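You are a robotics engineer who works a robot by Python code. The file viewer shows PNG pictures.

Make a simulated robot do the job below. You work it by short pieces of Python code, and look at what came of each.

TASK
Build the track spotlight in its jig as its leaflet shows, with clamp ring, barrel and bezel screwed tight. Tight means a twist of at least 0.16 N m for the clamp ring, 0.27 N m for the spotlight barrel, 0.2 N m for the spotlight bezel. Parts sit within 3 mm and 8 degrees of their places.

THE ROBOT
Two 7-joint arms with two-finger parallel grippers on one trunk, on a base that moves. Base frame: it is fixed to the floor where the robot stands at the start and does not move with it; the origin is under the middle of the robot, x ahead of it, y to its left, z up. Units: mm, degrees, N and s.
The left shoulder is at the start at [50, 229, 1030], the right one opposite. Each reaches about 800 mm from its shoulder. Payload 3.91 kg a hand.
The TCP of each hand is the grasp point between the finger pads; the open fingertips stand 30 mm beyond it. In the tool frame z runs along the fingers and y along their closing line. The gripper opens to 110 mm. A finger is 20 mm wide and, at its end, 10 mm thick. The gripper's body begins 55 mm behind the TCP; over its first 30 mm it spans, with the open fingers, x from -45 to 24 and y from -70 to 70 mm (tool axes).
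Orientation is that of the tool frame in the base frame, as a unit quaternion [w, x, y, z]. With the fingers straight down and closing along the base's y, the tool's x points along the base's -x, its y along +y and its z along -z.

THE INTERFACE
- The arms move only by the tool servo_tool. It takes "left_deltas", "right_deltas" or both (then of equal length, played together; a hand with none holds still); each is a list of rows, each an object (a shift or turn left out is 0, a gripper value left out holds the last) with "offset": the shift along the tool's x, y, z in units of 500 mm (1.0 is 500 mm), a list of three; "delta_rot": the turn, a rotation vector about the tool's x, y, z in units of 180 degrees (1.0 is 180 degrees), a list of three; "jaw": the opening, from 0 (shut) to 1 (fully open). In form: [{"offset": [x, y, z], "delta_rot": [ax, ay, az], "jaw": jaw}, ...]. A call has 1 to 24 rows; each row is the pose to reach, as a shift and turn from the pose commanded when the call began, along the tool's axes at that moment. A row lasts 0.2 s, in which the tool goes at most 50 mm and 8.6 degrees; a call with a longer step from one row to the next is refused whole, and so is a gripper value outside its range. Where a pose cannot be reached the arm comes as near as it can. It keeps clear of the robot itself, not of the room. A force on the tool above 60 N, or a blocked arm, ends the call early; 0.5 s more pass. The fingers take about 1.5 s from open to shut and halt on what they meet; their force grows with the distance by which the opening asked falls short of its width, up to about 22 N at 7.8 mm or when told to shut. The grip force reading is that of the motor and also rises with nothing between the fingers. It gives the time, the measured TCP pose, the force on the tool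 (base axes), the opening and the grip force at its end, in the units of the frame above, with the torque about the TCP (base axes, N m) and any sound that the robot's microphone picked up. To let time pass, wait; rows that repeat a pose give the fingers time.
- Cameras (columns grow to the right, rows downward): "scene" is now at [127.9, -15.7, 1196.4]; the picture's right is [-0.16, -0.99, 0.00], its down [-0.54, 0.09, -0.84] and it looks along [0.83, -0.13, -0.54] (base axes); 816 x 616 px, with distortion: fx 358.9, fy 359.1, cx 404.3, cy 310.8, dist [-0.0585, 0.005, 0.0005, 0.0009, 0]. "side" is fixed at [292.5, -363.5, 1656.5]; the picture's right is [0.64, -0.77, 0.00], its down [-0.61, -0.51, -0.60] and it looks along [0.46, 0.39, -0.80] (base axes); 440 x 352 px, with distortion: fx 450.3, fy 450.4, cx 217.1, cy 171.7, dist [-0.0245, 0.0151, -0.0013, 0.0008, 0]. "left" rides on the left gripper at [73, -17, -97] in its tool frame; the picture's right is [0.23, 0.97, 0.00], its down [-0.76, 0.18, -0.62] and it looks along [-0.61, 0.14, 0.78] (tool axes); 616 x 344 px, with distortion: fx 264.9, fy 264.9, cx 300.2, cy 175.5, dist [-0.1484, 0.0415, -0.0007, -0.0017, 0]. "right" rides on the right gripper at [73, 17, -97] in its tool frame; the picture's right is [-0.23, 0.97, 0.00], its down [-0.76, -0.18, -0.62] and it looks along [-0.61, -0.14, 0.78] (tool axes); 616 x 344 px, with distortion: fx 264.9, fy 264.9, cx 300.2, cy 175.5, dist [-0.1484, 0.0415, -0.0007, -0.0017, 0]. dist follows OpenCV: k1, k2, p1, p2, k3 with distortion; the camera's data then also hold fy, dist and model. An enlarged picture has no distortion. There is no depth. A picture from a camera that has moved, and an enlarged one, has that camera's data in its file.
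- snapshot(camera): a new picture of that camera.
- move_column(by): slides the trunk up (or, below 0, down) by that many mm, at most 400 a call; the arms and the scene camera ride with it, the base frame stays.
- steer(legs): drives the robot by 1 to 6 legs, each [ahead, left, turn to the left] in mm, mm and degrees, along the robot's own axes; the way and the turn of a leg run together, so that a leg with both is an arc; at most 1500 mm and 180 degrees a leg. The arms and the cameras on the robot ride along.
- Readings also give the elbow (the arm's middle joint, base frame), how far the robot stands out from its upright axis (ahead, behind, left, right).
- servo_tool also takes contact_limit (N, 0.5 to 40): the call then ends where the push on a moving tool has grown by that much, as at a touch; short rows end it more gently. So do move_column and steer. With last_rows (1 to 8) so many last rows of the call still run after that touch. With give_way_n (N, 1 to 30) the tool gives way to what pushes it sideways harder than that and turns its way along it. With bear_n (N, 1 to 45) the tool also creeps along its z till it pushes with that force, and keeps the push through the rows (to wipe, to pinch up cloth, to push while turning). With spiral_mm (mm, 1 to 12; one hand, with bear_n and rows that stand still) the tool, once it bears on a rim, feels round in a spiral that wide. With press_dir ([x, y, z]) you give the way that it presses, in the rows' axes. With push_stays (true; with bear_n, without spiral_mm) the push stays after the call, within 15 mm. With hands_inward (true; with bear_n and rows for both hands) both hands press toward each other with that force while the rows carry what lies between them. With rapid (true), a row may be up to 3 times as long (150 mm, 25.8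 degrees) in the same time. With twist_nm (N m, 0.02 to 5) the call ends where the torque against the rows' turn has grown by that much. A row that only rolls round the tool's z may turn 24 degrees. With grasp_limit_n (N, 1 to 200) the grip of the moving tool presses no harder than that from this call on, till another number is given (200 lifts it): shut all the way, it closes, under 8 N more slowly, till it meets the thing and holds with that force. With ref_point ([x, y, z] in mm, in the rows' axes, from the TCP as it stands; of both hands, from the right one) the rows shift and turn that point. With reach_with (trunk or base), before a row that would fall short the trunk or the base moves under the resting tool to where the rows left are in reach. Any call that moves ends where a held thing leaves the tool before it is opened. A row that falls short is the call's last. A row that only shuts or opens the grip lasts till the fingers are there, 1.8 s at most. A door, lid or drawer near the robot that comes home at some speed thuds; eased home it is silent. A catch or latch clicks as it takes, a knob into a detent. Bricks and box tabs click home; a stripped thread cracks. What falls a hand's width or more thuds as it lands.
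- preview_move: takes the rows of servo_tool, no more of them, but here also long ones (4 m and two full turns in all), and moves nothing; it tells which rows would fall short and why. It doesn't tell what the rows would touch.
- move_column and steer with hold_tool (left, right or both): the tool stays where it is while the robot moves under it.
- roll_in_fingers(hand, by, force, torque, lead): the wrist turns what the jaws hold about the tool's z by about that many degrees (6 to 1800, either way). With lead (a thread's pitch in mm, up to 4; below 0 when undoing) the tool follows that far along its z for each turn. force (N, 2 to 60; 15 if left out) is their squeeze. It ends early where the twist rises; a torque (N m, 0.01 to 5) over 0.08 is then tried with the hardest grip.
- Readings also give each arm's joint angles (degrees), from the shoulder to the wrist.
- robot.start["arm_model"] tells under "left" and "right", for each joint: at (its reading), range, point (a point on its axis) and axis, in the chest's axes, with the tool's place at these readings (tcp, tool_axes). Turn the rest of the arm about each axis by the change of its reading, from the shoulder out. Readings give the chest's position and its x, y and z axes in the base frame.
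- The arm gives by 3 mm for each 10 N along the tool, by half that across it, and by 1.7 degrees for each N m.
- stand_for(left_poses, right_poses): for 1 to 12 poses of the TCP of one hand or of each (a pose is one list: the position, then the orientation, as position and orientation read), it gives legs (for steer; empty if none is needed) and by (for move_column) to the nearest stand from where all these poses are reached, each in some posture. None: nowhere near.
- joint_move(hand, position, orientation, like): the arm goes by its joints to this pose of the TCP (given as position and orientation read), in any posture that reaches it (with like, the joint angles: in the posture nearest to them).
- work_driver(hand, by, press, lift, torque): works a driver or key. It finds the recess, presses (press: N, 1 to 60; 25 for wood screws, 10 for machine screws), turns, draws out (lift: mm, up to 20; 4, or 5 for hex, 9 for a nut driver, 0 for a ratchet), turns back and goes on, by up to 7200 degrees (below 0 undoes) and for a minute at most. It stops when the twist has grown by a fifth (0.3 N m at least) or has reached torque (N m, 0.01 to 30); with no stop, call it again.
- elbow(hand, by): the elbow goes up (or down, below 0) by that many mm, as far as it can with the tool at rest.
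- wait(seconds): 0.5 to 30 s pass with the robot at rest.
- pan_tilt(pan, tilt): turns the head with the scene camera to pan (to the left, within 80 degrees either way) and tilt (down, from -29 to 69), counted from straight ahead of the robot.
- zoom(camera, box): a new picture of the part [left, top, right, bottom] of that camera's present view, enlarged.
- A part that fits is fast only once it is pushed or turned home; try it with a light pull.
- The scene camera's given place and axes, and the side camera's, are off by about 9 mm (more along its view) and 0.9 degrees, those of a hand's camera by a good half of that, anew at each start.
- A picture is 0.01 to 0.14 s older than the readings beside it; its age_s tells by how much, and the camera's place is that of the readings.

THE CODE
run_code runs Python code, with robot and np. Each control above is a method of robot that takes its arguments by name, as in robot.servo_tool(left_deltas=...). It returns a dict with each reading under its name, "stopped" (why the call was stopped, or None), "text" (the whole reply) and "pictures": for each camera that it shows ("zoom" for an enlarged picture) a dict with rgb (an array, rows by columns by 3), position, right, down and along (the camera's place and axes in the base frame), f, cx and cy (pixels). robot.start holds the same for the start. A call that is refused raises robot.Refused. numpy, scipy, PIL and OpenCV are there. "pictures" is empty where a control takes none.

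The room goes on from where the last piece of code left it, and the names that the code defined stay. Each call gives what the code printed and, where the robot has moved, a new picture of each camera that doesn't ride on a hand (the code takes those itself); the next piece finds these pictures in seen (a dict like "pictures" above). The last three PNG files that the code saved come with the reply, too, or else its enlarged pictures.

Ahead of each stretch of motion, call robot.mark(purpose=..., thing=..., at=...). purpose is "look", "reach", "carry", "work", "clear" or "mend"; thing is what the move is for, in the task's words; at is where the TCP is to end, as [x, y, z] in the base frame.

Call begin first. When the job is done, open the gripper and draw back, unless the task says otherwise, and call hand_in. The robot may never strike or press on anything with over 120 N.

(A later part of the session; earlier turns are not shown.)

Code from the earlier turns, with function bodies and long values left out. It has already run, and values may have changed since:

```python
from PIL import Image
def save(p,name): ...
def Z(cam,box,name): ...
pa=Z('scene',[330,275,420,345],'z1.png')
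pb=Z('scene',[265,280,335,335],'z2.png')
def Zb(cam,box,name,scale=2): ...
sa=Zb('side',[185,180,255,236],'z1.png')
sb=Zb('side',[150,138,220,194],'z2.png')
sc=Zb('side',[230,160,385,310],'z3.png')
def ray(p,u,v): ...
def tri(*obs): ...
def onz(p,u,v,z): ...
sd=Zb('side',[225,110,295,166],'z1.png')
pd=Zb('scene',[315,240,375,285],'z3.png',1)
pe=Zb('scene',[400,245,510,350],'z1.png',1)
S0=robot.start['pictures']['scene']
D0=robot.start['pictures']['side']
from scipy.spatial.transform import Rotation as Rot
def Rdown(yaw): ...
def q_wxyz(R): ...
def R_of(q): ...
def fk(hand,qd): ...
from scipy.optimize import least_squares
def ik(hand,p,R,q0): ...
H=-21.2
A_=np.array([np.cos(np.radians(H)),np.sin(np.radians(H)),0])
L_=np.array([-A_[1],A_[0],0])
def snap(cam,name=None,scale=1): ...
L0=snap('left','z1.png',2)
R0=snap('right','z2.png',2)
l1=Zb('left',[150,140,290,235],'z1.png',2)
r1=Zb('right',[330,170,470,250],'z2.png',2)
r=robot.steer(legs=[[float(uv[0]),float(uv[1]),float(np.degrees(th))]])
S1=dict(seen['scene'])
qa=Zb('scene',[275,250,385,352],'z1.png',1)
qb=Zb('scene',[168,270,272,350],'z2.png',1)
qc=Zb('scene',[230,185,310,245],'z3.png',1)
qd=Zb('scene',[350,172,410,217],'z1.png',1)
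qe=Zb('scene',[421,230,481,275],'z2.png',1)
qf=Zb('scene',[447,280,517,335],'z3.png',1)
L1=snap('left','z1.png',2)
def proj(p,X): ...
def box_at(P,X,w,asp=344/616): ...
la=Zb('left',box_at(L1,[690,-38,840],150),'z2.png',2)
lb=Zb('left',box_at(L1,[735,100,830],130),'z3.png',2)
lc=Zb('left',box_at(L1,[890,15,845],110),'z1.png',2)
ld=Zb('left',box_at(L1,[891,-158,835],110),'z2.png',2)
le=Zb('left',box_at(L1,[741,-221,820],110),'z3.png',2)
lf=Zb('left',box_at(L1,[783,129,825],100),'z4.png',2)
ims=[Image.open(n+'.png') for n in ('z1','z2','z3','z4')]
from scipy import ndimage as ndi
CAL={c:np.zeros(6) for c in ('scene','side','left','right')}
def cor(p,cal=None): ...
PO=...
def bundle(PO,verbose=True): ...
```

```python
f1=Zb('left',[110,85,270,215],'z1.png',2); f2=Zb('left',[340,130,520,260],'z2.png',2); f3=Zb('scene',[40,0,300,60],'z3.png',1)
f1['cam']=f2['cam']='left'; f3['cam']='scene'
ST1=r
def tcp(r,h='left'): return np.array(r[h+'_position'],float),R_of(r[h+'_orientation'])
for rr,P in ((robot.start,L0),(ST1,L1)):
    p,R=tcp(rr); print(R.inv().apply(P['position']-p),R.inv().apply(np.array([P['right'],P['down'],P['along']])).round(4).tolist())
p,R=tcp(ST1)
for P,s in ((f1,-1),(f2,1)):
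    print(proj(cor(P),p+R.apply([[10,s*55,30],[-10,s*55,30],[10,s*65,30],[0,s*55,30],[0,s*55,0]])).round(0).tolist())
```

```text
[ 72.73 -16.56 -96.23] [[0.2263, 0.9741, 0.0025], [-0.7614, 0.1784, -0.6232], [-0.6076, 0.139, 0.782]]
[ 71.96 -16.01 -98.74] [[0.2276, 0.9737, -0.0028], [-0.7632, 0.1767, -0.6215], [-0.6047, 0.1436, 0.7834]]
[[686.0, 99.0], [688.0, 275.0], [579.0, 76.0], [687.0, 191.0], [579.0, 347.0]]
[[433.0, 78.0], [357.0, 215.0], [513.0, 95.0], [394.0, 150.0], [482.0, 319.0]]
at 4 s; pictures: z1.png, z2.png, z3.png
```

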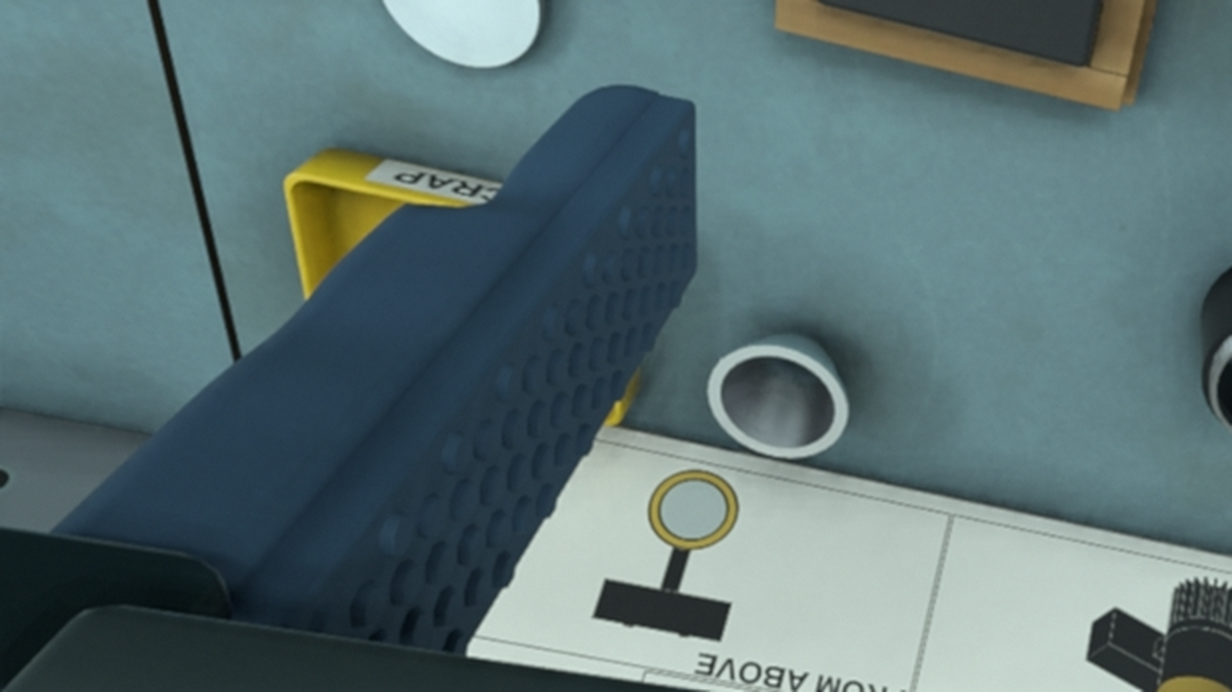

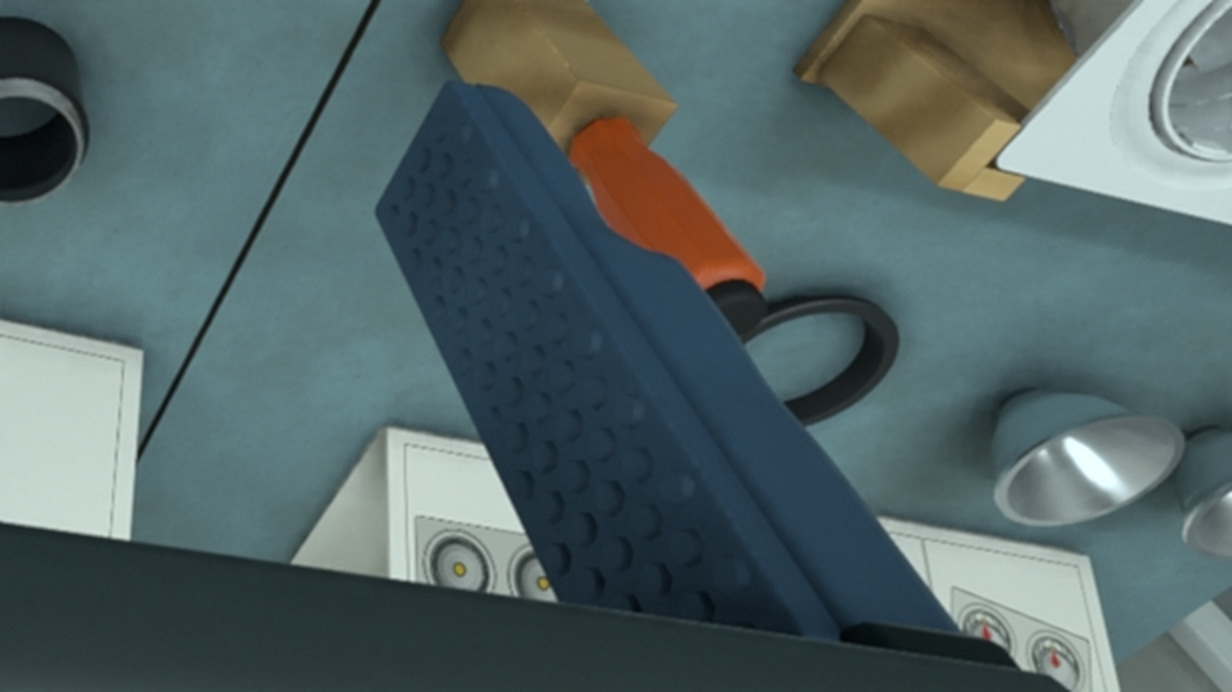

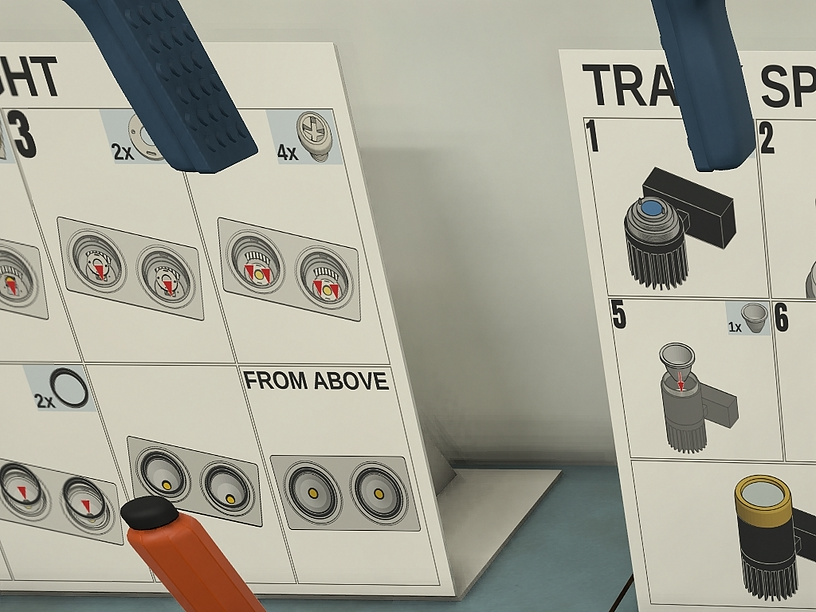

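```python
PAIRS=[(robot.start,L0),(ST1,L1)]
def camR(P):
    Rm=np.c_[P['right'],P['down'],P['along']]; return Rot.from_matrix(Rm)
np.set_printoptions(precision=4); print(camR(L0).as_matrix().T, (Rdown(0).inv()*camR(L0)).as_matrix().T); np.set_printoptions(precision=2)
MP=np.array([73,-17,-97.]); 
al=(Rdown(0).inv()*camR(L0)).as_matrix()[:,2]
ang=np.arctan2(17,73); el=np.arccos(al[2])
rt=np.array([np.sin(ang),np.cos(ang),0]); al=np.array([-np.sin(el)*np.cos(ang),np.sin(el)*np.sin(ang),np.cos(el)])
MR=Rot.from_matrix(np.c_[rt,np.cross(al,rt),al]); print(np.degrees(el))
def tool_of(P):
    R=camR(P)*MR.inv(); return np.array(P['position'])-R.apply(MP),R
for P in (L0,L1):
    p,R=tool_of(P); print(p,np.degrees((R*Rdown(0).inv()).as_rotvec()))
FO=[(f1,f1,(1,-1),694,103),(f1,f1,(-1,-1),696,272),(f2,f2,(1,1),447,82),(f2,f2,(-1,1),376,212),(f3,f1,(-1,1),257,152)]
def bundle(PO,verbose=True):
    names=list(PO); cams=list(CAL)
    x0=np.r_[np.concatenate([CAL[c] for c in cams]),np.concatenate([tri(*[(cor(p),u,v) for p,u,v in PO[n]])[0] for n in names]),19,110,30]
    def f(x,det=False):
        cal={c:x[6*i:6*i+6] for i,c in enumerate(cams)}; res=[]; cache={}; D={}
        def add(n,X,p,u,v,s):
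            if id(p) not in cache: cache[id(p)]=cor(p,cal)
            q=cache[id(p)]; e=proj(q,X)[0]-[u,v]
            mm=e*((X-q['position'])@q['along'])/(q['f']*q.get('scale',1))
            res.append(mm/s); D.setdefault(n,[]).append(round(float(np.linalg.norm(mm)),2))
        for j,n in enumerate(names):
            for p,u,v in PO[n]: add(n,x[24+3*j:27+3*j],p,u,v,0.2 if n[-1]!='c' else 0.6)
        w,g,zt=x[-3:]
        for p,ph,(sx,sy),u,v in FO:
            tp,tR=tool_of(ph); add('fing',tp+tR.apply([sx*w/2,sy*g/2,zt]),p,u,v,0.3 if p is ph else 0.6)
        res.append([(w-19)/1,(g-110)/0.7,(zt-29.8)/0.4])
        for c in cams:
            s=(5,0.5) if c in('scene','side') else (3,0.3)
            res.append(cal[c]/np.r_[[s[0]]*3,[s[1]]*3])
        return D if det else np.concatenate(res)
    s=least_squares(f,x0,loss='soft_l1')
    for i,c in enumerate(cams): CAL[c]=s.x[6*i:6*i+6]
    P={n:s.x[24+3*j:27+3*j] for j,n in enumerate(names)}
    if verbose:
        D=f(s.x,True); sd_=np.sqrt(np.diag(np.linalg.inv(s.jac.T@s.jac)))
        for i,c in enumerate(cams): print(c,CAL[c],sd_[6*i:6*i+6])
        for j,n in enumerate(names): print(n,P[n],sd_[24+3*j:27+3*j],D[n])
        print('finger',s.x[-3:],D['fing'])
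    return P
PT=bundle(PO)
```

```text
[[-0.2282  0.9736 -0.0006]
 [ 0.761   0.1787  0.6236]
 [ 0.6073  0.1418 -0.7817]] [[ 0.2282  0.9736  0.0006]
 [-0.761   0.1787 -0.6236]
 [-0.6073  0.1418  0.7817]]
38.58185632590339
[ 387.59  152.84 1140.6 ] [-0.03 -0.01  0.08]
[ 721.51   15.63 1142.14] [  0.04   0.05 -20.82]
scene [ -1.53   5.65 -14.     0.37  -0.3   -0.23] [0.96 0.81 0.96 0.08 0.05 0.12]
side [  1.82  -2.91 -10.7   -0.22   0.46   0.49] [2.42 2.25 2.24 0.13 0.14 0.11]
left [-3.03  0.61  4.26  0.26  0.21  0.2 ] [0.39 0.47 1.04 0.12 0.11 0.1 ]
right [ 1.36  0.69 -2.29 -0.19  0.16 -0.18] [1.77 2.05 1.74 0.21 0.19 0.14]
pad [696.28 -35.72 869.61] [0.77 0.52 1.22] [0.1, 0.03, 0.01, 0.05]
s1 [678.24  25.42 809.34] [0.91 0.65 1.29] [0.13, 0.15, 0.14, 0.11, 0.11, 0.22, 0.11]
s2 [709.91 -95.26 809.7 ] [0.85 0.53 1.41] [0.1, 0.23, 0.06, 0.12, 0.05]
s3 [640.54 -67.12 809.59] [0.98 0.62 1.29] [0.08, 0.06, 0.02]
s4 [747.51  -2.72 809.23] [0.94 0.6  1.43] [0.2, 0.07, 0.18, 0.13, 0.13]
led [714.61  82.26 816.08] [0.96 0.68 1.29] [0.04, 0.08, 0.06, 0.02, 0.18, 0.24]
hL [721.68  92.62 815.66] [0.98 0.69 1.29] [0.07, 0.03, 0.15, 0.06, 0.05, 0.05]
hR [707.53  71.78 815.75] [0.95 0.67 1.28] [0.19, 0.07, 0.02, 0.05, 0.08, 0.1]
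pinL [700.86 -24.23 874.19] [0.78 0.54 1.23] [0.17, 0.12, 0.07, 0.37]
pinR [691.56 -47.32 874.15] [0.76 0.53 1.23] [0.06, 0.06, 0.09, 0.29]
ringc [802.65 138.7  811.95] [1.38 0.92 1.69] [0.59, 0.43, 0.27, 0.52]
barc [913.13  18.63 849.89] [1.78 0.71 1.79] [0.28, 0.08, 0.18]
lensc [ 749.93 -229.66  808.43] [0.94 0.63 1.73] [0.28, 0.18, 0.16, 0.07]
bezc [ 635.92 -218.86  820.36] [0.94 0.69 1.63] [0.2, 0.17, 0.07]
refc [ 902.02 -168.    835.4 ] [1.57 0.68 1.9 ] [0.64, 0.25, 1.25]
finger [ 19.11 111.44  29.92] [0.1, 0.18, 0.03, 0.24, 1.22]
at 4 s; pictures: none, as the robot has not moved
```

```python
from PIL import ImageDraw
def circ(c,r,a0=0,a1=360,n=120,R=None):
    t=np.radians(np.linspace(a0,a1,n)); v=np.c_[r*np.cos(t),r*np.sin(t),0*t]
    if R is not None: v=R.apply(v)
    return np.array(c)+v
def rays(p,uv):
    q=cor(p); return q['position'],np.array([ray(q,u,v)[1] for u,v in uv])
def fitc(obs,x0,fix=(),R=None,quiet=False):
    # obs: [(pic,[(u,v)..])]; x=(cx,cy,z,r)
    RR=[rays(p,uv) for p,uv in obs]; x0=np.array(x0,float); fr=[i for i in range(4) if i not in fix]
    n=np.array([0,0,1.]) if R is None else R.apply([0,0,1.])
    def f(y):
        x=x0.copy(); x[fr]=y; out=[]
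        for o,d in RR:
            P=o+d*(((x[:3]-o)@n)/(d@n))[:,None]; out.append(np.linalg.norm(P-x[:3],axis=1)-x[3])
        return np.concatenate(out)
    s=least_squares(f,x0[fr],loss='soft_l1',f_scale=0.15); x=x0.copy(); x[fr]=s.x
    return x,round(float(np.median(np.abs(s.fun))),3)
def edges(p,x,a0=0,a1=360,n=90,w=8,R=None,sign=0,sig=1.0):
    q=cor(p); s=q.get('scale',1); im=ndi.gaussian_filter(p['rgb'].astype(float),(sig,sig,0))
    uv=(proj(q,circ(x[:3],x[3],a0,a1,n,R))+.5)/s-.5
    tg=np.gradient(uv,axis=0); nr=np.c_[tg[:,1],-tg[:,0]]; nr/=np.linalg.norm(nr,axis=1)[:,None]
    c=(proj(q,x[:3])[0]+.5)/s-.5; nr*=np.sign(((uv-c)*nr).sum(1))[:,None]
    ts=np.arange(-w,w+.01,.25); out=[]
    for a,b in zip(uv,nr):
        pts=a+ts[:,None]*b
        if pts.min()<2 or pts[:,0].max()>im.shape[1]-3 or pts[:,1].max()>im.shape[0]-3: continue
        pr=np.stack([ndi.map_coordinates(im[...,k],[pts[:,1],pts[:,0]],order=1) for k in range(3)],1)
        g=np.gradient(ndi.gaussian_filter1d(pr,2,axis=0),axis=0)
        m=np.linalg.norm(g,axis=1) if sign==0 else sign*g.sum(1)
        i=int(np.argmax(m))
        if 1<i<len(ts)-2 and m[i]>0.3:
            dd=(m[i-1]-m[i+1])/(2*(m[i-1]-2*m[i]+m[i+1])-1e-9)
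            out.append((a+(ts[i]+dd*.25)*b+.5)*s-.5)
    return out
def refine(pics,x,fix=(),R=None,ws=(8,4),**k):
    for w in ws:
        obs=[(p[0],edges(p[0],x,p[1],p[2],w=w,R=R,**k)) if isinstance(p,tuple) else (p,edges(p,x,w=w,R=R,**k)) for p in pics]
        obs=[o for o in obs if len(o[1])]
        x,e=fitc(obs,x,fix,R)
    return x,e
def overlay(p,circles,name,R=None,pts=()):
    s=p.get('scale',1); im=Image.fromarray(p['rgb']); im=im.resize((im.width*s,im.height*s),Image.LANCZOS); d=ImageDraw.Draw(im); q=cor(p)
    for x in circles:
        RR=R
        if isinstance(x,tuple): x,RR=x
        for u,v in proj(q,circ(x[:3],x[3],n=int(max(16,x[3]*4)),R=RR)): d.ellipse([u-1,v-1,u+1,v+1],fill=(255,0,0))
    for X in pts:
        u,v=proj(q,X)[0]; d.line([u-5,v,u+5,v],fill=(0,255,0)); d.line([u,v-5,u,v+5],fill=(0,255,0))
    im.save(name)
C={}
hx,hy=PT['pad'][:2]
C['pad'],e=refine([qa,la,sa,pa],[hx,hy,869.6,10]); print('pad',C['pad'],e)
hx,hy=C['pad'][:2]
def ax(name,obs,c=None,z0=860,r0=20):
    c=(hx,hy) if c is None else c
    C[name],e=fitc(obs,[c[0],c[1],z0,r0],fix=(0,1)); print(name,C[name],e)
ax('boss',[(qa,[(301,205),(455,180),(365,250)]),(la,[(632,174),(719,280),(632,373),(546,268)])])
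ax('bossbot',[(qa,[(370,259),(320,243),(440,232)]),(pa,[(362,197),(305,183)])])
ax('t1top',[(qa,[(279,212),(365,279),(486,190)]),(la,[(628,140),(748,280),(632,398),(520,262)])])
ax('t1bot',[(qa,[(372,299),(310,281),(460,262)]),(pa,[(360,233)]),(la,[(628,131)])])
ax('t2top',[(qa,[(257,232),(368,314),(517,212)]),(la,[(628,102),(780,280),(640,424),(494,255)])])
ax('t2bot',[(qa,[(375,345),(300,327),(480,303)]),(pa,[(360,278)]),(la,[(630,92)])])
ax('body',[(qa,[(247,250),(375,359),(537,225)]),(la,[(482,240),(660,436)])])
C['led'],e=refine([qb,lb,sb],[*PT['led'][:2],815.7,19.5]); print('led',C['led'],e)
for k in ('hL','hR'): C[k],e=refine([qb,lb,sb],[*PT[k],1.7],ws=(3,2)); print(k,C[k],e)
ax('ledbot',[(qb,[(520,527),(600,505)]),(pb,[(510,473)])],C['led'][:2],814)
C['ringtop'],e=refine([qb,lf,sb,pb],[*PT['ringc'],23],ws=(14,6,3)); print('ring',C['ringtop'],e)
ax('ringin',[(qb,[(95,190),(290,130),(215,90),(160,226)])],C['ringtop'][:2],812)
ax('ringinb',[(qb,[(108,195),(225,103),(150,127)]),(pb,[(270,166)])],C['ringtop'][:2],812)
ax('ringbot',[(qb,[(175,304),(300,262),(365,170)]),(pb,[(240,315)]),(sb,[(495,256)])],C['ringtop'][:2],800)
overlay(qa,[C[k] for k in ('pad','boss','bossbot','t1top','t1bot','t2top','t2bot','body')],'z1.png')
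overlay(qb,[C[k] for k in ('led','hL','hR','ledbot','ringtop','ringin','ringinb','ringbot')],'z2.png')
print('block corner',onz(cor(lb),533,373,814.1),onz(cor(lb),550,323,814.1),'plate',[onz(cor(lb),u,v,806) for u,v in ((400,46),(722,149),(593,500),(295,417))])
```

```text
pad [696.29 -35.75 869.68  10.41] 0.075
boss [696.29 -35.75 869.18  14.92] 0.044
bossbot [696.29 -35.75 867.14  15.17] 0.104
t1top [696.29 -35.75 866.34  19.73] 0.067
t1bot [696.29 -35.75 861.42  20.23] 0.042
t2top [696.29 -35.75 862.14  24.91] 0.064
t2bot [696.29 -35.75 853.44  25.24] 0.171
body [696.29 -35.75 853.41  28.85] 0.101
led [714.54  82.16 815.63  19.03] 0.061
hL [721.53  92.56 815.71   1.68] 0.035
hR [707.5   71.82 815.82   1.63] 0.061
ledbot [714.54  82.16 813.97  19.06] 0.119
ring [803.24 138.78 811.85  23.77] 0.069
ringin [803.24 138.78 811.8   16.6 ] 0.04
ringinb [803.24 138.78 809.2   15.65] 0.055
ringbot [803.24 138.78 799.84  24.7 ] 0.082
block corner [737.93  91.56 814.1 ] [730.22  94.65 814.1 ] plate [array([686.12,  70.86, 806.  ]), array([708.64, 125.93, 806.  ]), array([763.22, 104.11, 806.  ]), array([741.03,  48.67, 806.  ])]
at 4 s; pictures: z1.png, z2.png
```

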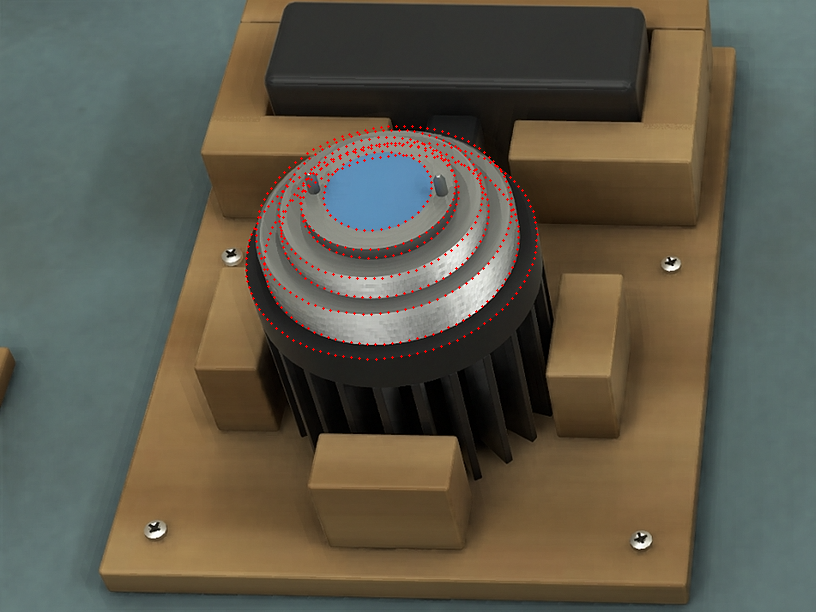

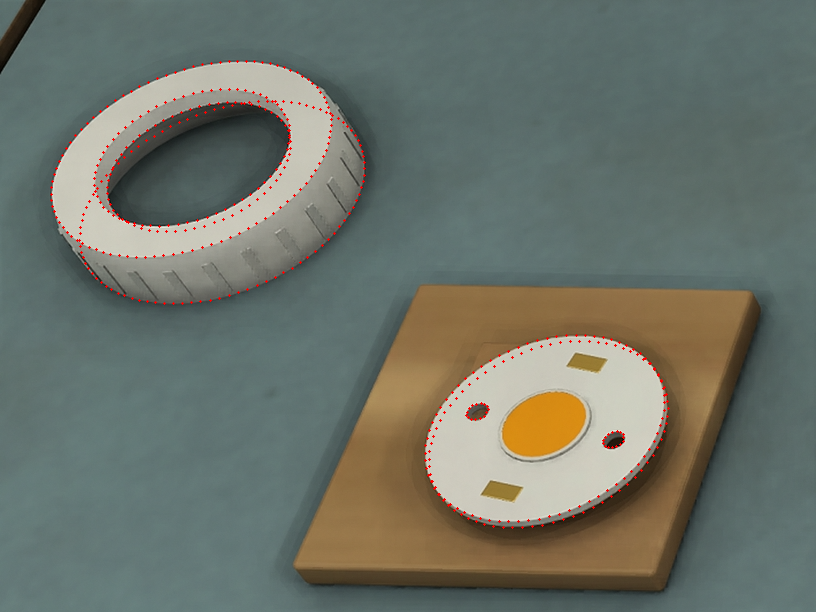

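```python
from scipy.spatial.transform import Slerp
def pose(h='left'):
    P=snap(h); P['cam']=h
    if h=='left': return tool_of(P)
    return tcp(LAST,'right')
def yaw_of(R): 
    v=R.apply([0,1,0]); return np.degrees(np.arctan2(-v[0],v[1]))
def tilt_of(R):
    v=R.apply([0,0,1]); return np.degrees(v[:2])
def smooth_path(pts,blend=40):
    pts=[np.array(p,float) for p in pts]; out=[pts[0]]
    for i in range(1,len(pts)-1):
        a,b,c=pts[i-1],pts[i],pts[i+1]
        d1=min(blend,np.linalg.norm(b-a)*.49); d2=min(blend,np.linalg.norm(c-b)*.49)
        s=b+(a-b)/np.linalg.norm(a-b)*d1; e=b+(c-b)/np.linalg.norm(c-b)*d2
        for t in np.linspace(0,1,12): out.append((1-t)**2*s+2*t*(1-t)*b+t*t*e)
    out.append(pts[-1]); return np.array(out)
def prof(n,ramp=2.5):
    k=np.arange(n)+.5; v=np.minimum(1,np.minimum(k,n-k)/ramp); return np.cumsum(v)/v.sum()
def plan(p0,R0,way,R1,jaw=None,jaw0=None,step=38,dstep=7.5,n=None,blend=40,rot=(0,1),dyaw=None,jspan=(0,0.8)):
    path=smooth_path([p0]+list(way),blend); s=np.r_[0,np.cumsum(np.linalg.norm(np.diff(path,axis=0),axis=1))]
    if dyaw is None: dyaw=(yaw_of(R1)-yaw_of(R0)+180)%360-180
    rest=((Rot.from_euler('z',dyaw,degrees=True)*R0).inv()*R1).as_rotvec()
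    def rows(n):
        out=[]; pp=p0; pR=R0; mx=0; md=0
        for u in prof(n):
            p=np.array([np.interp(u*s[-1],s,path[:,k]) for k in range(3)]) if s[-1]>1e-6 else path[-1]
            w=np.clip((u-rot[0])/(rot[1]-rot[0]),0,1)
            R=Rot.from_euler('z',dyaw*w,degrees=True)*R0*Rot.from_rotvec(rest*w)
            row={'offset':[float(x) for x in R0.inv().apply(p-p0)/500],'delta_rot':[float(x) for x in (R0.inv()*R).as_rotvec()/np.pi]}
            if jaw is not None: row['jaw']=float(jaw) if jaw0 is None else float(jaw0+(jaw-jaw0)*np.clip((u-jspan[0])/(jspan[1]-jspan[0]),0,1))
            mx=max(mx,np.linalg.norm(p-pp)); md=max(md,np.degrees((pR.inv()*R).magnitude())); pp,pR=p,R; out.append(row)
        return out,mx,md
    if n is not None: return rows(n)[0]
    for n in range(1,25):
        out,mx,md=rows(n)
        if mx<=step and md<=dstep: return out
    assert mx<=50 and md<=8.6,(mx,md)
    return out
def brief(r,h='left'):
    global LAST; LAST=r
    P=snap('left'); P['cam']='left'; PAIRS.append((r,{k:v for k,v in P.items() if k!='rgb'})); p,R=tool_of(P)
    keys={'time_s','trunk travel left (down, up)','robot x, y, heading','stands out','chest axes','head pan, tilt','left_orientation'}
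    for line in r['text'].split('\n'):
        k=line.split(':')[0]
        if k not in keys and not k.startswith('right_'): print(line)
    print('t',r['time_s'],'TCP',p,'yaw %.2f'%yaw_of(R),'tilt',tilt_of(R))
    return p,R
LAST=ST1
p0,R0=pose(); pr,Rr=pose('right')
YG=H+45
base=np.array([304.4,10.1,0])
park=base+300*A_-400*L_+[0,0,1030]
rl=plan(p0,R0,[[714.5,82.2,1000],[714.5,82.2,885]],Rdown(YG),jaw=0.55,jaw0=1,blend=100,n=12,rot=(0,0.85))
rr=plan(pr,Rr,[park],Rdown(H-15),n=12)
print(robot.preview_move(left_deltas=rl,right_deltas=rr)['text'])
robot.mark(purpose='reach',thing='LED board',at=[714.5,82.2,842])
r=robot.servo_tool(left_deltas=rl,right_deltas=rr); p,R=brief(r); print(r['right_position'],r['right_elbow'])
L2=snap('left','z1.png',2); L2['cam']='left'
m1=Zb('left',box_at(cor(L2),C['led'][:3],170),'z2.png',2); m1['cam']='left'
overlay(m1,[C[k] for k in ('led','hL','hR')],'z2.png')
```

```text
right hand would fall short: row 11, 12 (row 11: joint 1, 6 at its end (1 is at the shoulder); short by 8.0 mm and 0.0 degrees; another posture of the arm reaches the last pose; with reach_with the robot looks for a place from which the rows are in reach)
left_position: [712.4, 83.1, 889.2]
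left_ft_force: [0.7, 1.0, 0.0]
left_wrist_torque: [0.01, 0.03, 0.0]
left_width: 60.8
left_gripper_force: 0.1
left_joint angles: [120.9, 56.1, -114.2, 126.7, -75.5, 81.9, -69.5]
left_elbow: [676.3, 376.4, 1117.2]
right hand out of reach, approached as far as the arm can: row 11 (row 11: joint 1, 6 at its end (1 is at the shoulder); short by 7.0 mm and 0.0 degrees)
left joints allow a turn about the tool's z of: [100.0, -250.0]
right joints allow a turn about the tool's z of: [300.0, -40.0]
chest position: [305.9, 11.2, 1027.3]
t 6.2 TCP [712.98  82.36 889.77] yaw 23.59 tilt [0.23 0.04]
[448.1, -459.7, 1031.9] [187.9, -514.9, 1083.9]
at 6 s; pictures: scene, side, z1.png, z2.png
```

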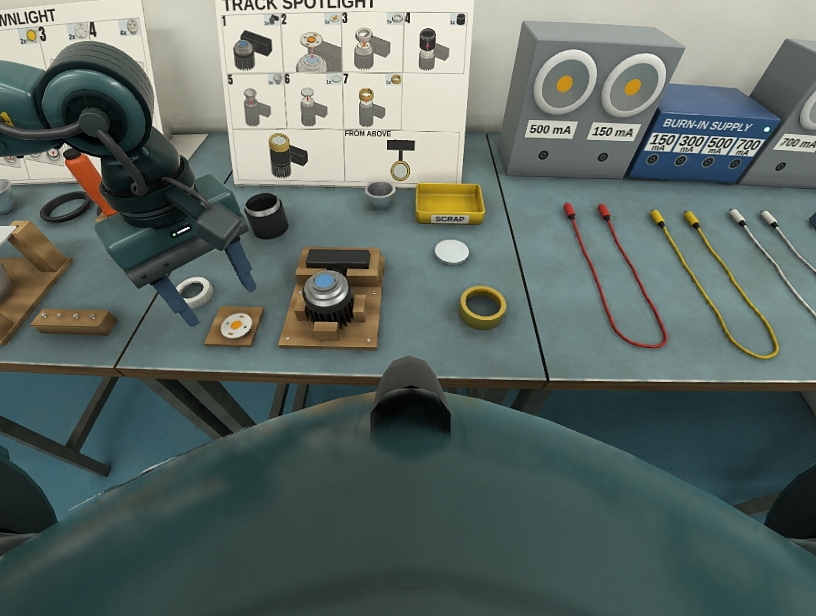

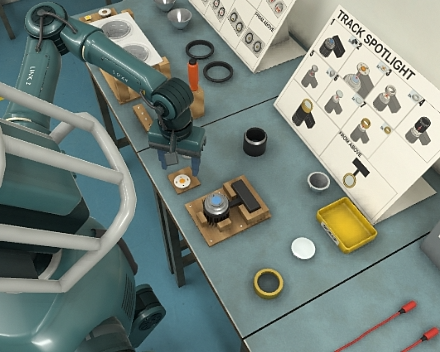

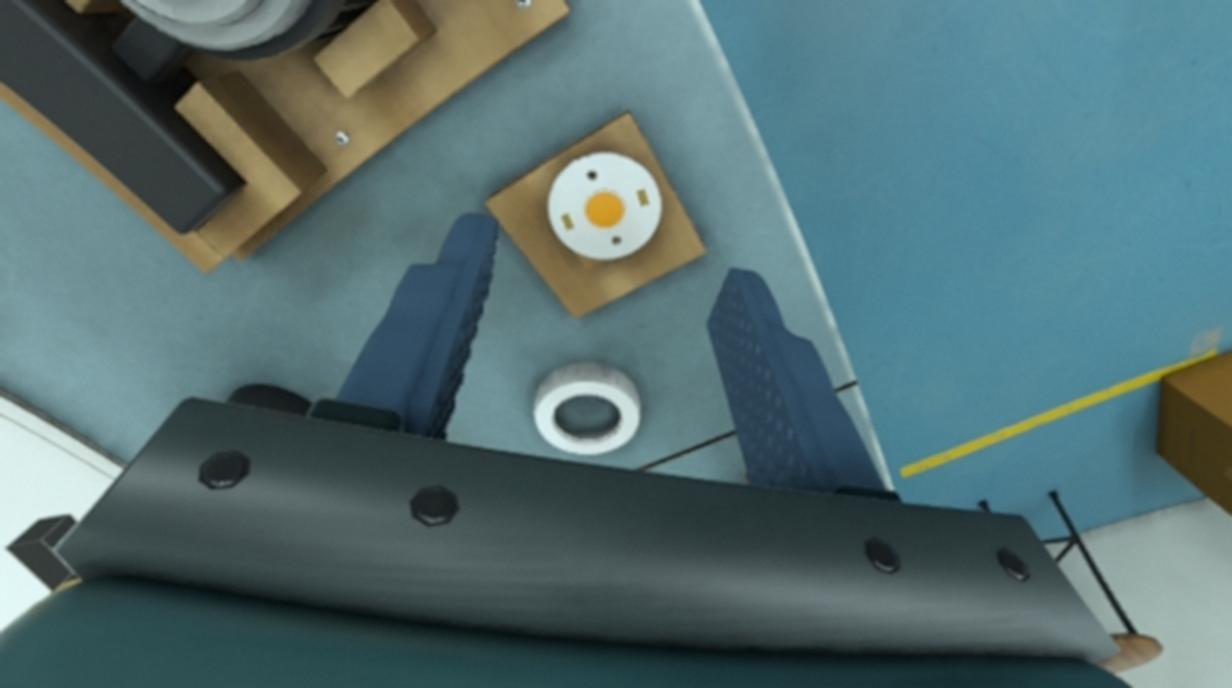

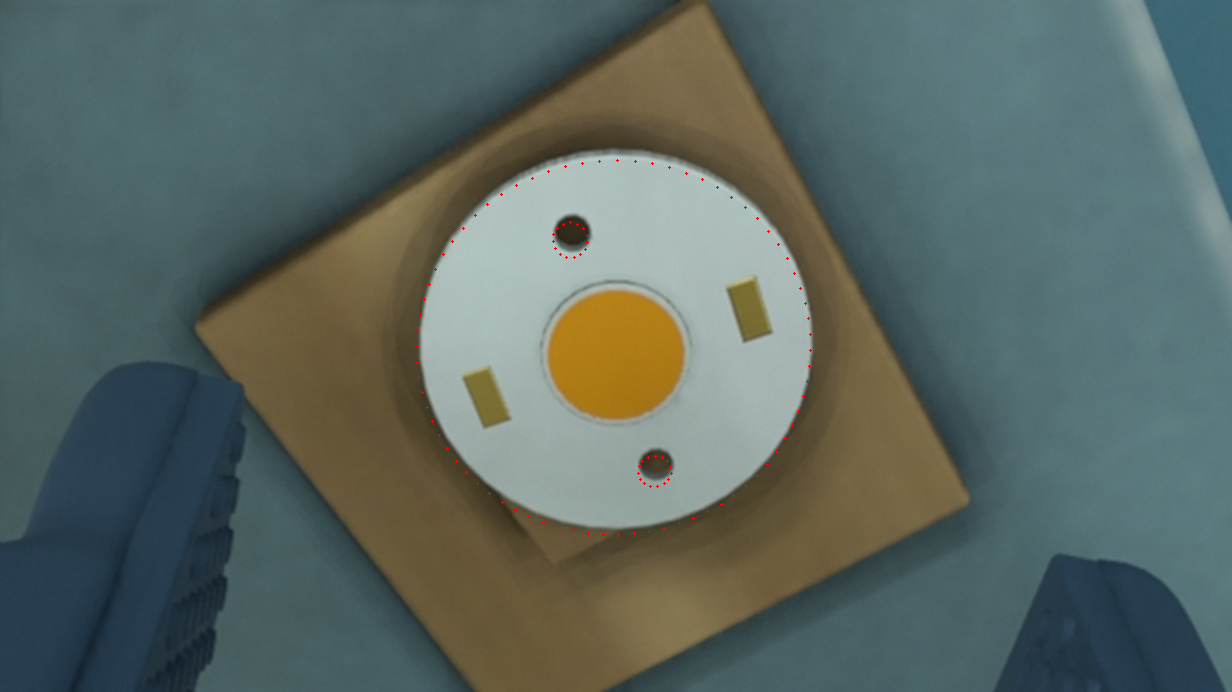

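```python
def ZL(X,w,name,cam='left',P=None):
    P=P or snap(cam); P['cam']=cam
    Hh,W=P['rgb'].shape[:2]
    z=Zb(cam,box_at(cor(P),X,w,Hh/W),name,2 if cam!='scene' else 1); z['cam']=cam; return z
m2=ZL((PT['s1']+PT['s4'])/2,150,'z1.png'); m3=ZL(C['ringtop'][:3],105,'z2.png')
m4=ZL(p+R.apply([0,0,30]),120,'z3.png','scene')
print(proj(cor(m2),[PT['s1'],PT['s4']]))
print(proj(cor(m4),p+R.apply([[9.5,30.4,30],[-9.5,30.4,30],[9.5,-30.4,30],[-9.5,-30.4,30]])))
overlay(m3,[C['ringtop'],C['ringin']],'z2.png')
```

```text
[[991.53  62.66]
 [346.7  570.04]]
[[273.53 435.58]
 [224.78 371.16]
 [602.45 244.68]
 [550.15 188.07]]
at 6 s; pictures: z1.png, z3.png, z2.png
```

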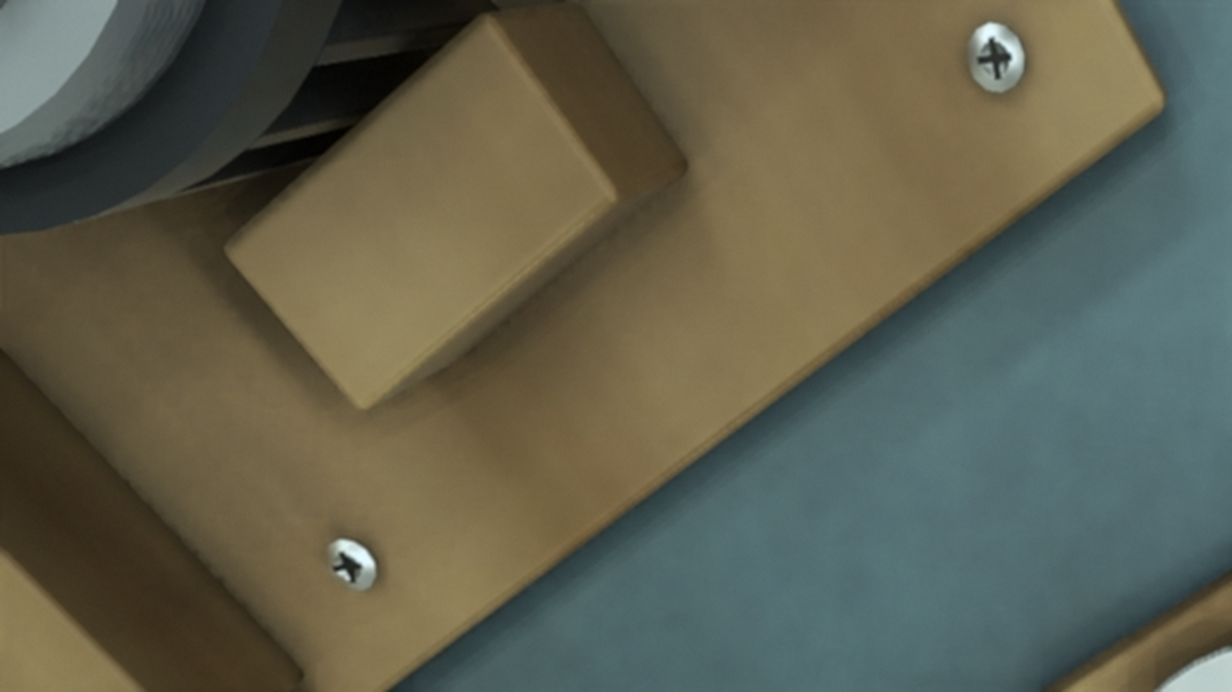

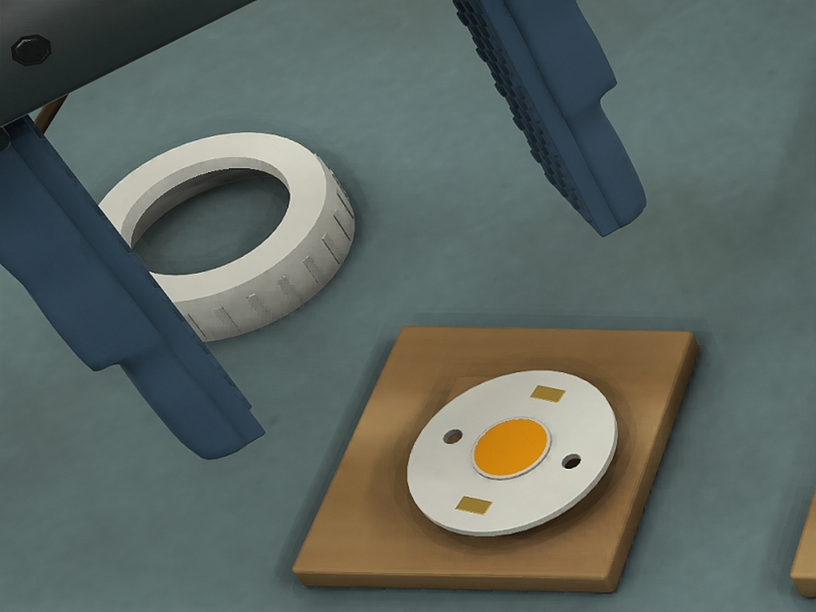

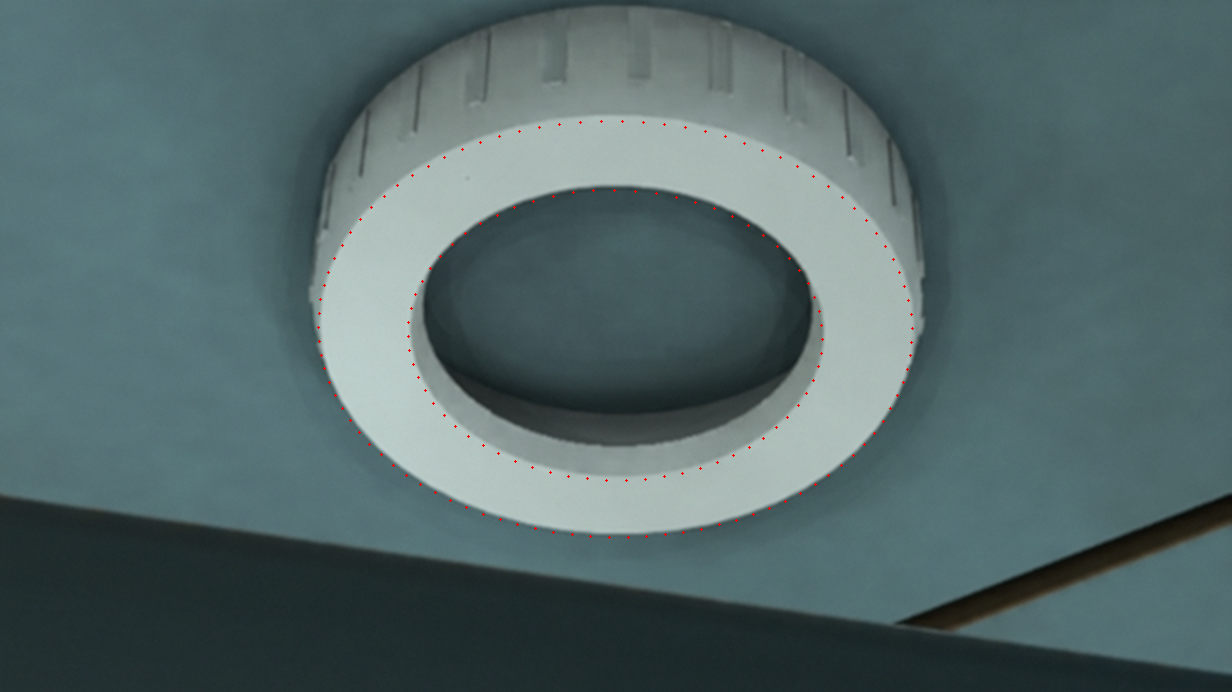

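```python
def cobs(p,x,ws=(8,4),**k):
    pp=p[0] if isinstance(p,tuple) else p
    y,e=refine([p],x,fix=(2,),ws=ws,**k); u,v=proj(cor(pp),y[:3])[0]; return (pp,u,v),y,e
PO['s1'].append((m2,994,58)); PO['s4'].append((m2,348,566))
PO['hL']+= [(m1,656,466),(m4,453,436)]; PO['hR']+=[(m1,572,234),(m4,571,461)]
PO['led']+=[(m1,616,357),(m4,511,447)]
PO.pop('ringc')
PO['ring0']=[]
for P in (qb,lf,sb,pb,m3):
    o,y,e=cobs(P,C['ringtop']); print(y,e); PO['ring0'].append(o)
FO=[(f1,f1,(1,-1),694,103,110),(f1,f1,(-1,-1),696,272,110),(f2,f2,(1,1),447,82,110),(f2,f2,(-1,1),376,212,110),
    (m1,m1,(1,-1),243,384,60.6),(m1,m1,(1,1),1056,554,60.6),(m4,m1,(1,1),265,433,60.6),(m4,m1,(1,-1),604,237,60.6)]
def bundle(PO,verbose=True):
    names=list(PO); cams=list(CAL)
    x0=np.r_[np.concatenate([CAL[c] for c in cams]),np.concatenate([tri(*[(cor(p),u,v) for p,u,v in PO[n]])[0] for n in names]),19,1,30]
    def f(x,det=False):
        cal={c:x[6*i:6*i+6] for i,c in enumerate(cams)}; res=[]; cache={}; D={}
        def add(n,X,p,u,v,s):
            if id(p) not in cache: cache[id(p)]=cor(p,cal)
            q=cache[id(p)]; e=proj(q,X)[0]-[u,v]
            mm=e*((X-q['position'])@q['along'])/(q['f']*q.get('scale',1))
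            res.append(mm/s); D.setdefault(n,[]).append(round(float(np.linalg.norm(mm)),2))
        for j,n in enumerate(names):
            for p,u,v in PO[n]: add(n,x[24+3*j:27+3*j],p,u,v,0.15 if n[-1]!='c' else 0.6)
        w,g,zt=x[-3:]
        for p,ph,(sx,sy),u,v,wd in FO:
            tp,tR=tool_of(ph); add('fing',tp+tR.apply([sx*w/2,sy*(g+wd)/2,zt]),p,u,v,0.25 if p is ph else 0.35)
        res.append([(w-19)/1,(g-1)/1,(zt-29.8)/0.3])
        for c in cams:
            s=(7,0.5) if c in('scene','side') else (3,0.3)
            res.append(cal[c]/np.r_[[s[0]]*3,[s[1]]*3])
        return D if det else np.concatenate(res)
    s=least_squares(f,x0,loss='soft_l1')
    for i,c in enumerate(cams): CAL[c]=s.x[6*i:6*i+6]
    P={n:s.x[24+3*j:27+3*j] for j,n in enumerate(names)}
    if verbose:
        D=f(s.x,True); sd_=np.sqrt(np.diag(np.linalg.inv(s.jac.T@s.jac)))
        for i,c in enumerate(cams): print(c,CAL[c],sd_[6*i:6*i+6])
        for j,n in enumerate(names): print(n,P[n],sd_[24+3*j:27+3*j],D[n])
        print('finger',s.x[-3:],D['fing'])
    return P
PT=bundle(PO)
C['led'],e=refine([qb,m4,(m1,-60,120),sb],[*((PT['hL']+PT['hR'])/2),19]); print('led',C['led'],e)
print('block',[np.array([(onz(cor(m1),u,v,C['led'][2]-1.6)-C['led'][:3])@a for a in (A_,L_)]) for u,v in ((553,563),(500,497),(615,533))])
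print('block tool',[R.inv().apply(onz(cor(m1),u,v,C['led'][2]-1.6)-C['led'][:3]) for u,v in ((553,563),(500,497),(615,533))])
```

```text
[803.21 138.76 811.85  23.74] 0.026
[803.35 138.91 811.85  23.87] 0.043
[803.1  138.74 811.85  23.77] 0.035
[803.3  138.75 811.85  23.75] 0.048
[802.72 138.53 811.85  23.82] 0.031
scene [ -1.15   5.95 -13.55   0.33  -0.33  -0.26] [0.33 0.34 0.49 0.04 0.02 0.07]
side [  1.51  -2.88 -11.47  -0.25   0.47   0.47] [1.77 1.63 1.49 0.09 0.1  0.08]
left [-3.04  0.86  4.74  0.36  0.22  0.18] [0.16 0.24 0.44 0.02 0.03 0.03]
right [ 1.51  0.45 -2.39 -0.16  0.11 -0.21] [1.43 1.76 1.25 0.18 0.16 0.09]
pad [696.19 -35.79 868.76] [0.26 0.16 0.6 ] [0.13, 0.0, 0.04, 0.09]
s1 [678.05  25.42 808.52] [0.24 0.17 0.58] [0.09, 0.13, 0.1, 0.12, 0.11, 0.18, 0.1, 0.1]
s2 [709.76 -95.35 808.88] [0.29 0.17 0.7 ] [0.03, 0.16, 0.03, 0.12, 0.03]
s3 [640.26 -67.19 808.91] [0.47 0.19 0.7 ] [0.05, 0.04, 0.02]
s4 [747.42  -2.75 808.31] [0.29 0.16 0.65] [0.21, 0.1, 0.17, 0.17, 0.16, 0.15]
led [714.4   82.27 815.25] [0.27 0.2  0.58] [0.04, 0.05, 0.04, 0.06, 0.17, 0.27, 0.07, 0.03]
hL [721.45  92.64 814.8 ] [0.27 0.2  0.58] [0.03, 0.04, 0.15, 0.11, 0.06, 0.04, 0.13, 0.02]
hR [707.31  71.82 814.92] [0.26 0.19 0.58] [0.12, 0.11, 0.03, 0.06, 0.1, 0.11, 0.03, 0.17]
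pinL [700.78 -24.28 873.33] [0.27 0.18 0.61] [0.17, 0.07, 0.1, 0.34]
pinR [691.47 -47.38 873.31] [0.26 0.18 0.61] [0.04, 0.03, 0.13, 0.23]
barc [913.54  18.78 848.66] [1.3  0.5  1.13] [0.3, 0.12, 0.15]
lensc [ 749.93 -229.86  807.52] [0.58 0.46 1.04] [0.11, 0.15, 0.24, 0.07]
bezc [ 635.88 -219.06  819.47] [0.73 0.48 1.14] [0.07, 0.02, 0.08]
refc [ 902.38 -168.17  834.2 ] [1.22 0.56 1.28] [0.73, 0.16, 1.39]
ring0 [803.19 138.93 810.85] [0.38 0.27 0.65] [0.05, 0.16, 0.07, 0.12, 0.05]
finger [19.1   1.39 29.8 ] [0.12, 0.25, 0.22, 0.14, 0.14, 0.2, 0.4, 0.31]
led [714.06  82.09 814.83  19.13] 0.157
block [array([18.37, 16.92]), array([18.78,  7.53]), array([10.95, 17.39])]
block tool [array([-24.95,  -0.94,   1.7 ]), array([-18.62,  -7.89,   1.68]), array([-20.01,   4.63,   1.67])]
at 6 s; pictures: none, as the robot has not moved
```

```python
def go(way,yaw,jaw=None,jaw0=None,servo={},R1=None,**k):
    p0,R0=pose()
    rows=plan(p0,R0,way,R1 if R1 is not None else Rdown(yaw),jaw=jaw,jaw0=jaw0,**k)
    r=robot.servo_tool(left_deltas=rows,**servo)
    return brief(r)
LEDC=(PT['hL']+PT['hR'])/2
p,R=go([[LEDC[0],LEDC[1],841.5]],YG,jaw=0.44,jaw0=0.55,n=6)
m5=ZL(LEDC,200,'z1.png'); m6=ZL(LEDC,90,'z2.png','scene')
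overlay(m5,[np.r_[LEDC,19.05]],'z1.png',pts=[PT['hL'],PT['hR']])
print('led in tool',R.inv().apply(LEDC-p))
```

```text
left_position: [718.2, 81.0, 841.6]
left_ft_force: [-0.4, 0.6, -0.2]
left_wrist_torque: [0.0, 0.0, 0.03]
left_width: 48.6
left_gripper_force: 0.0
left_joint angles: [114.7, 55.2, -118.1, 126.7, -83.3, 76.0, -67.8]
left_elbow: [685.4, 369.5, 1099.9]
left joints allow a turn about the tool's z of: [100.0, -240.0]
chest position: [304.9, 11.2, 1030.5]
t 7.8 TCP [718.06  80.1  842.22] yaw 24.11 tilt [0.28 0.04]
led in tool [ 2.62  3.48 27.34]
at 8 s; pictures: scene, side, z2.png, z1.png
```

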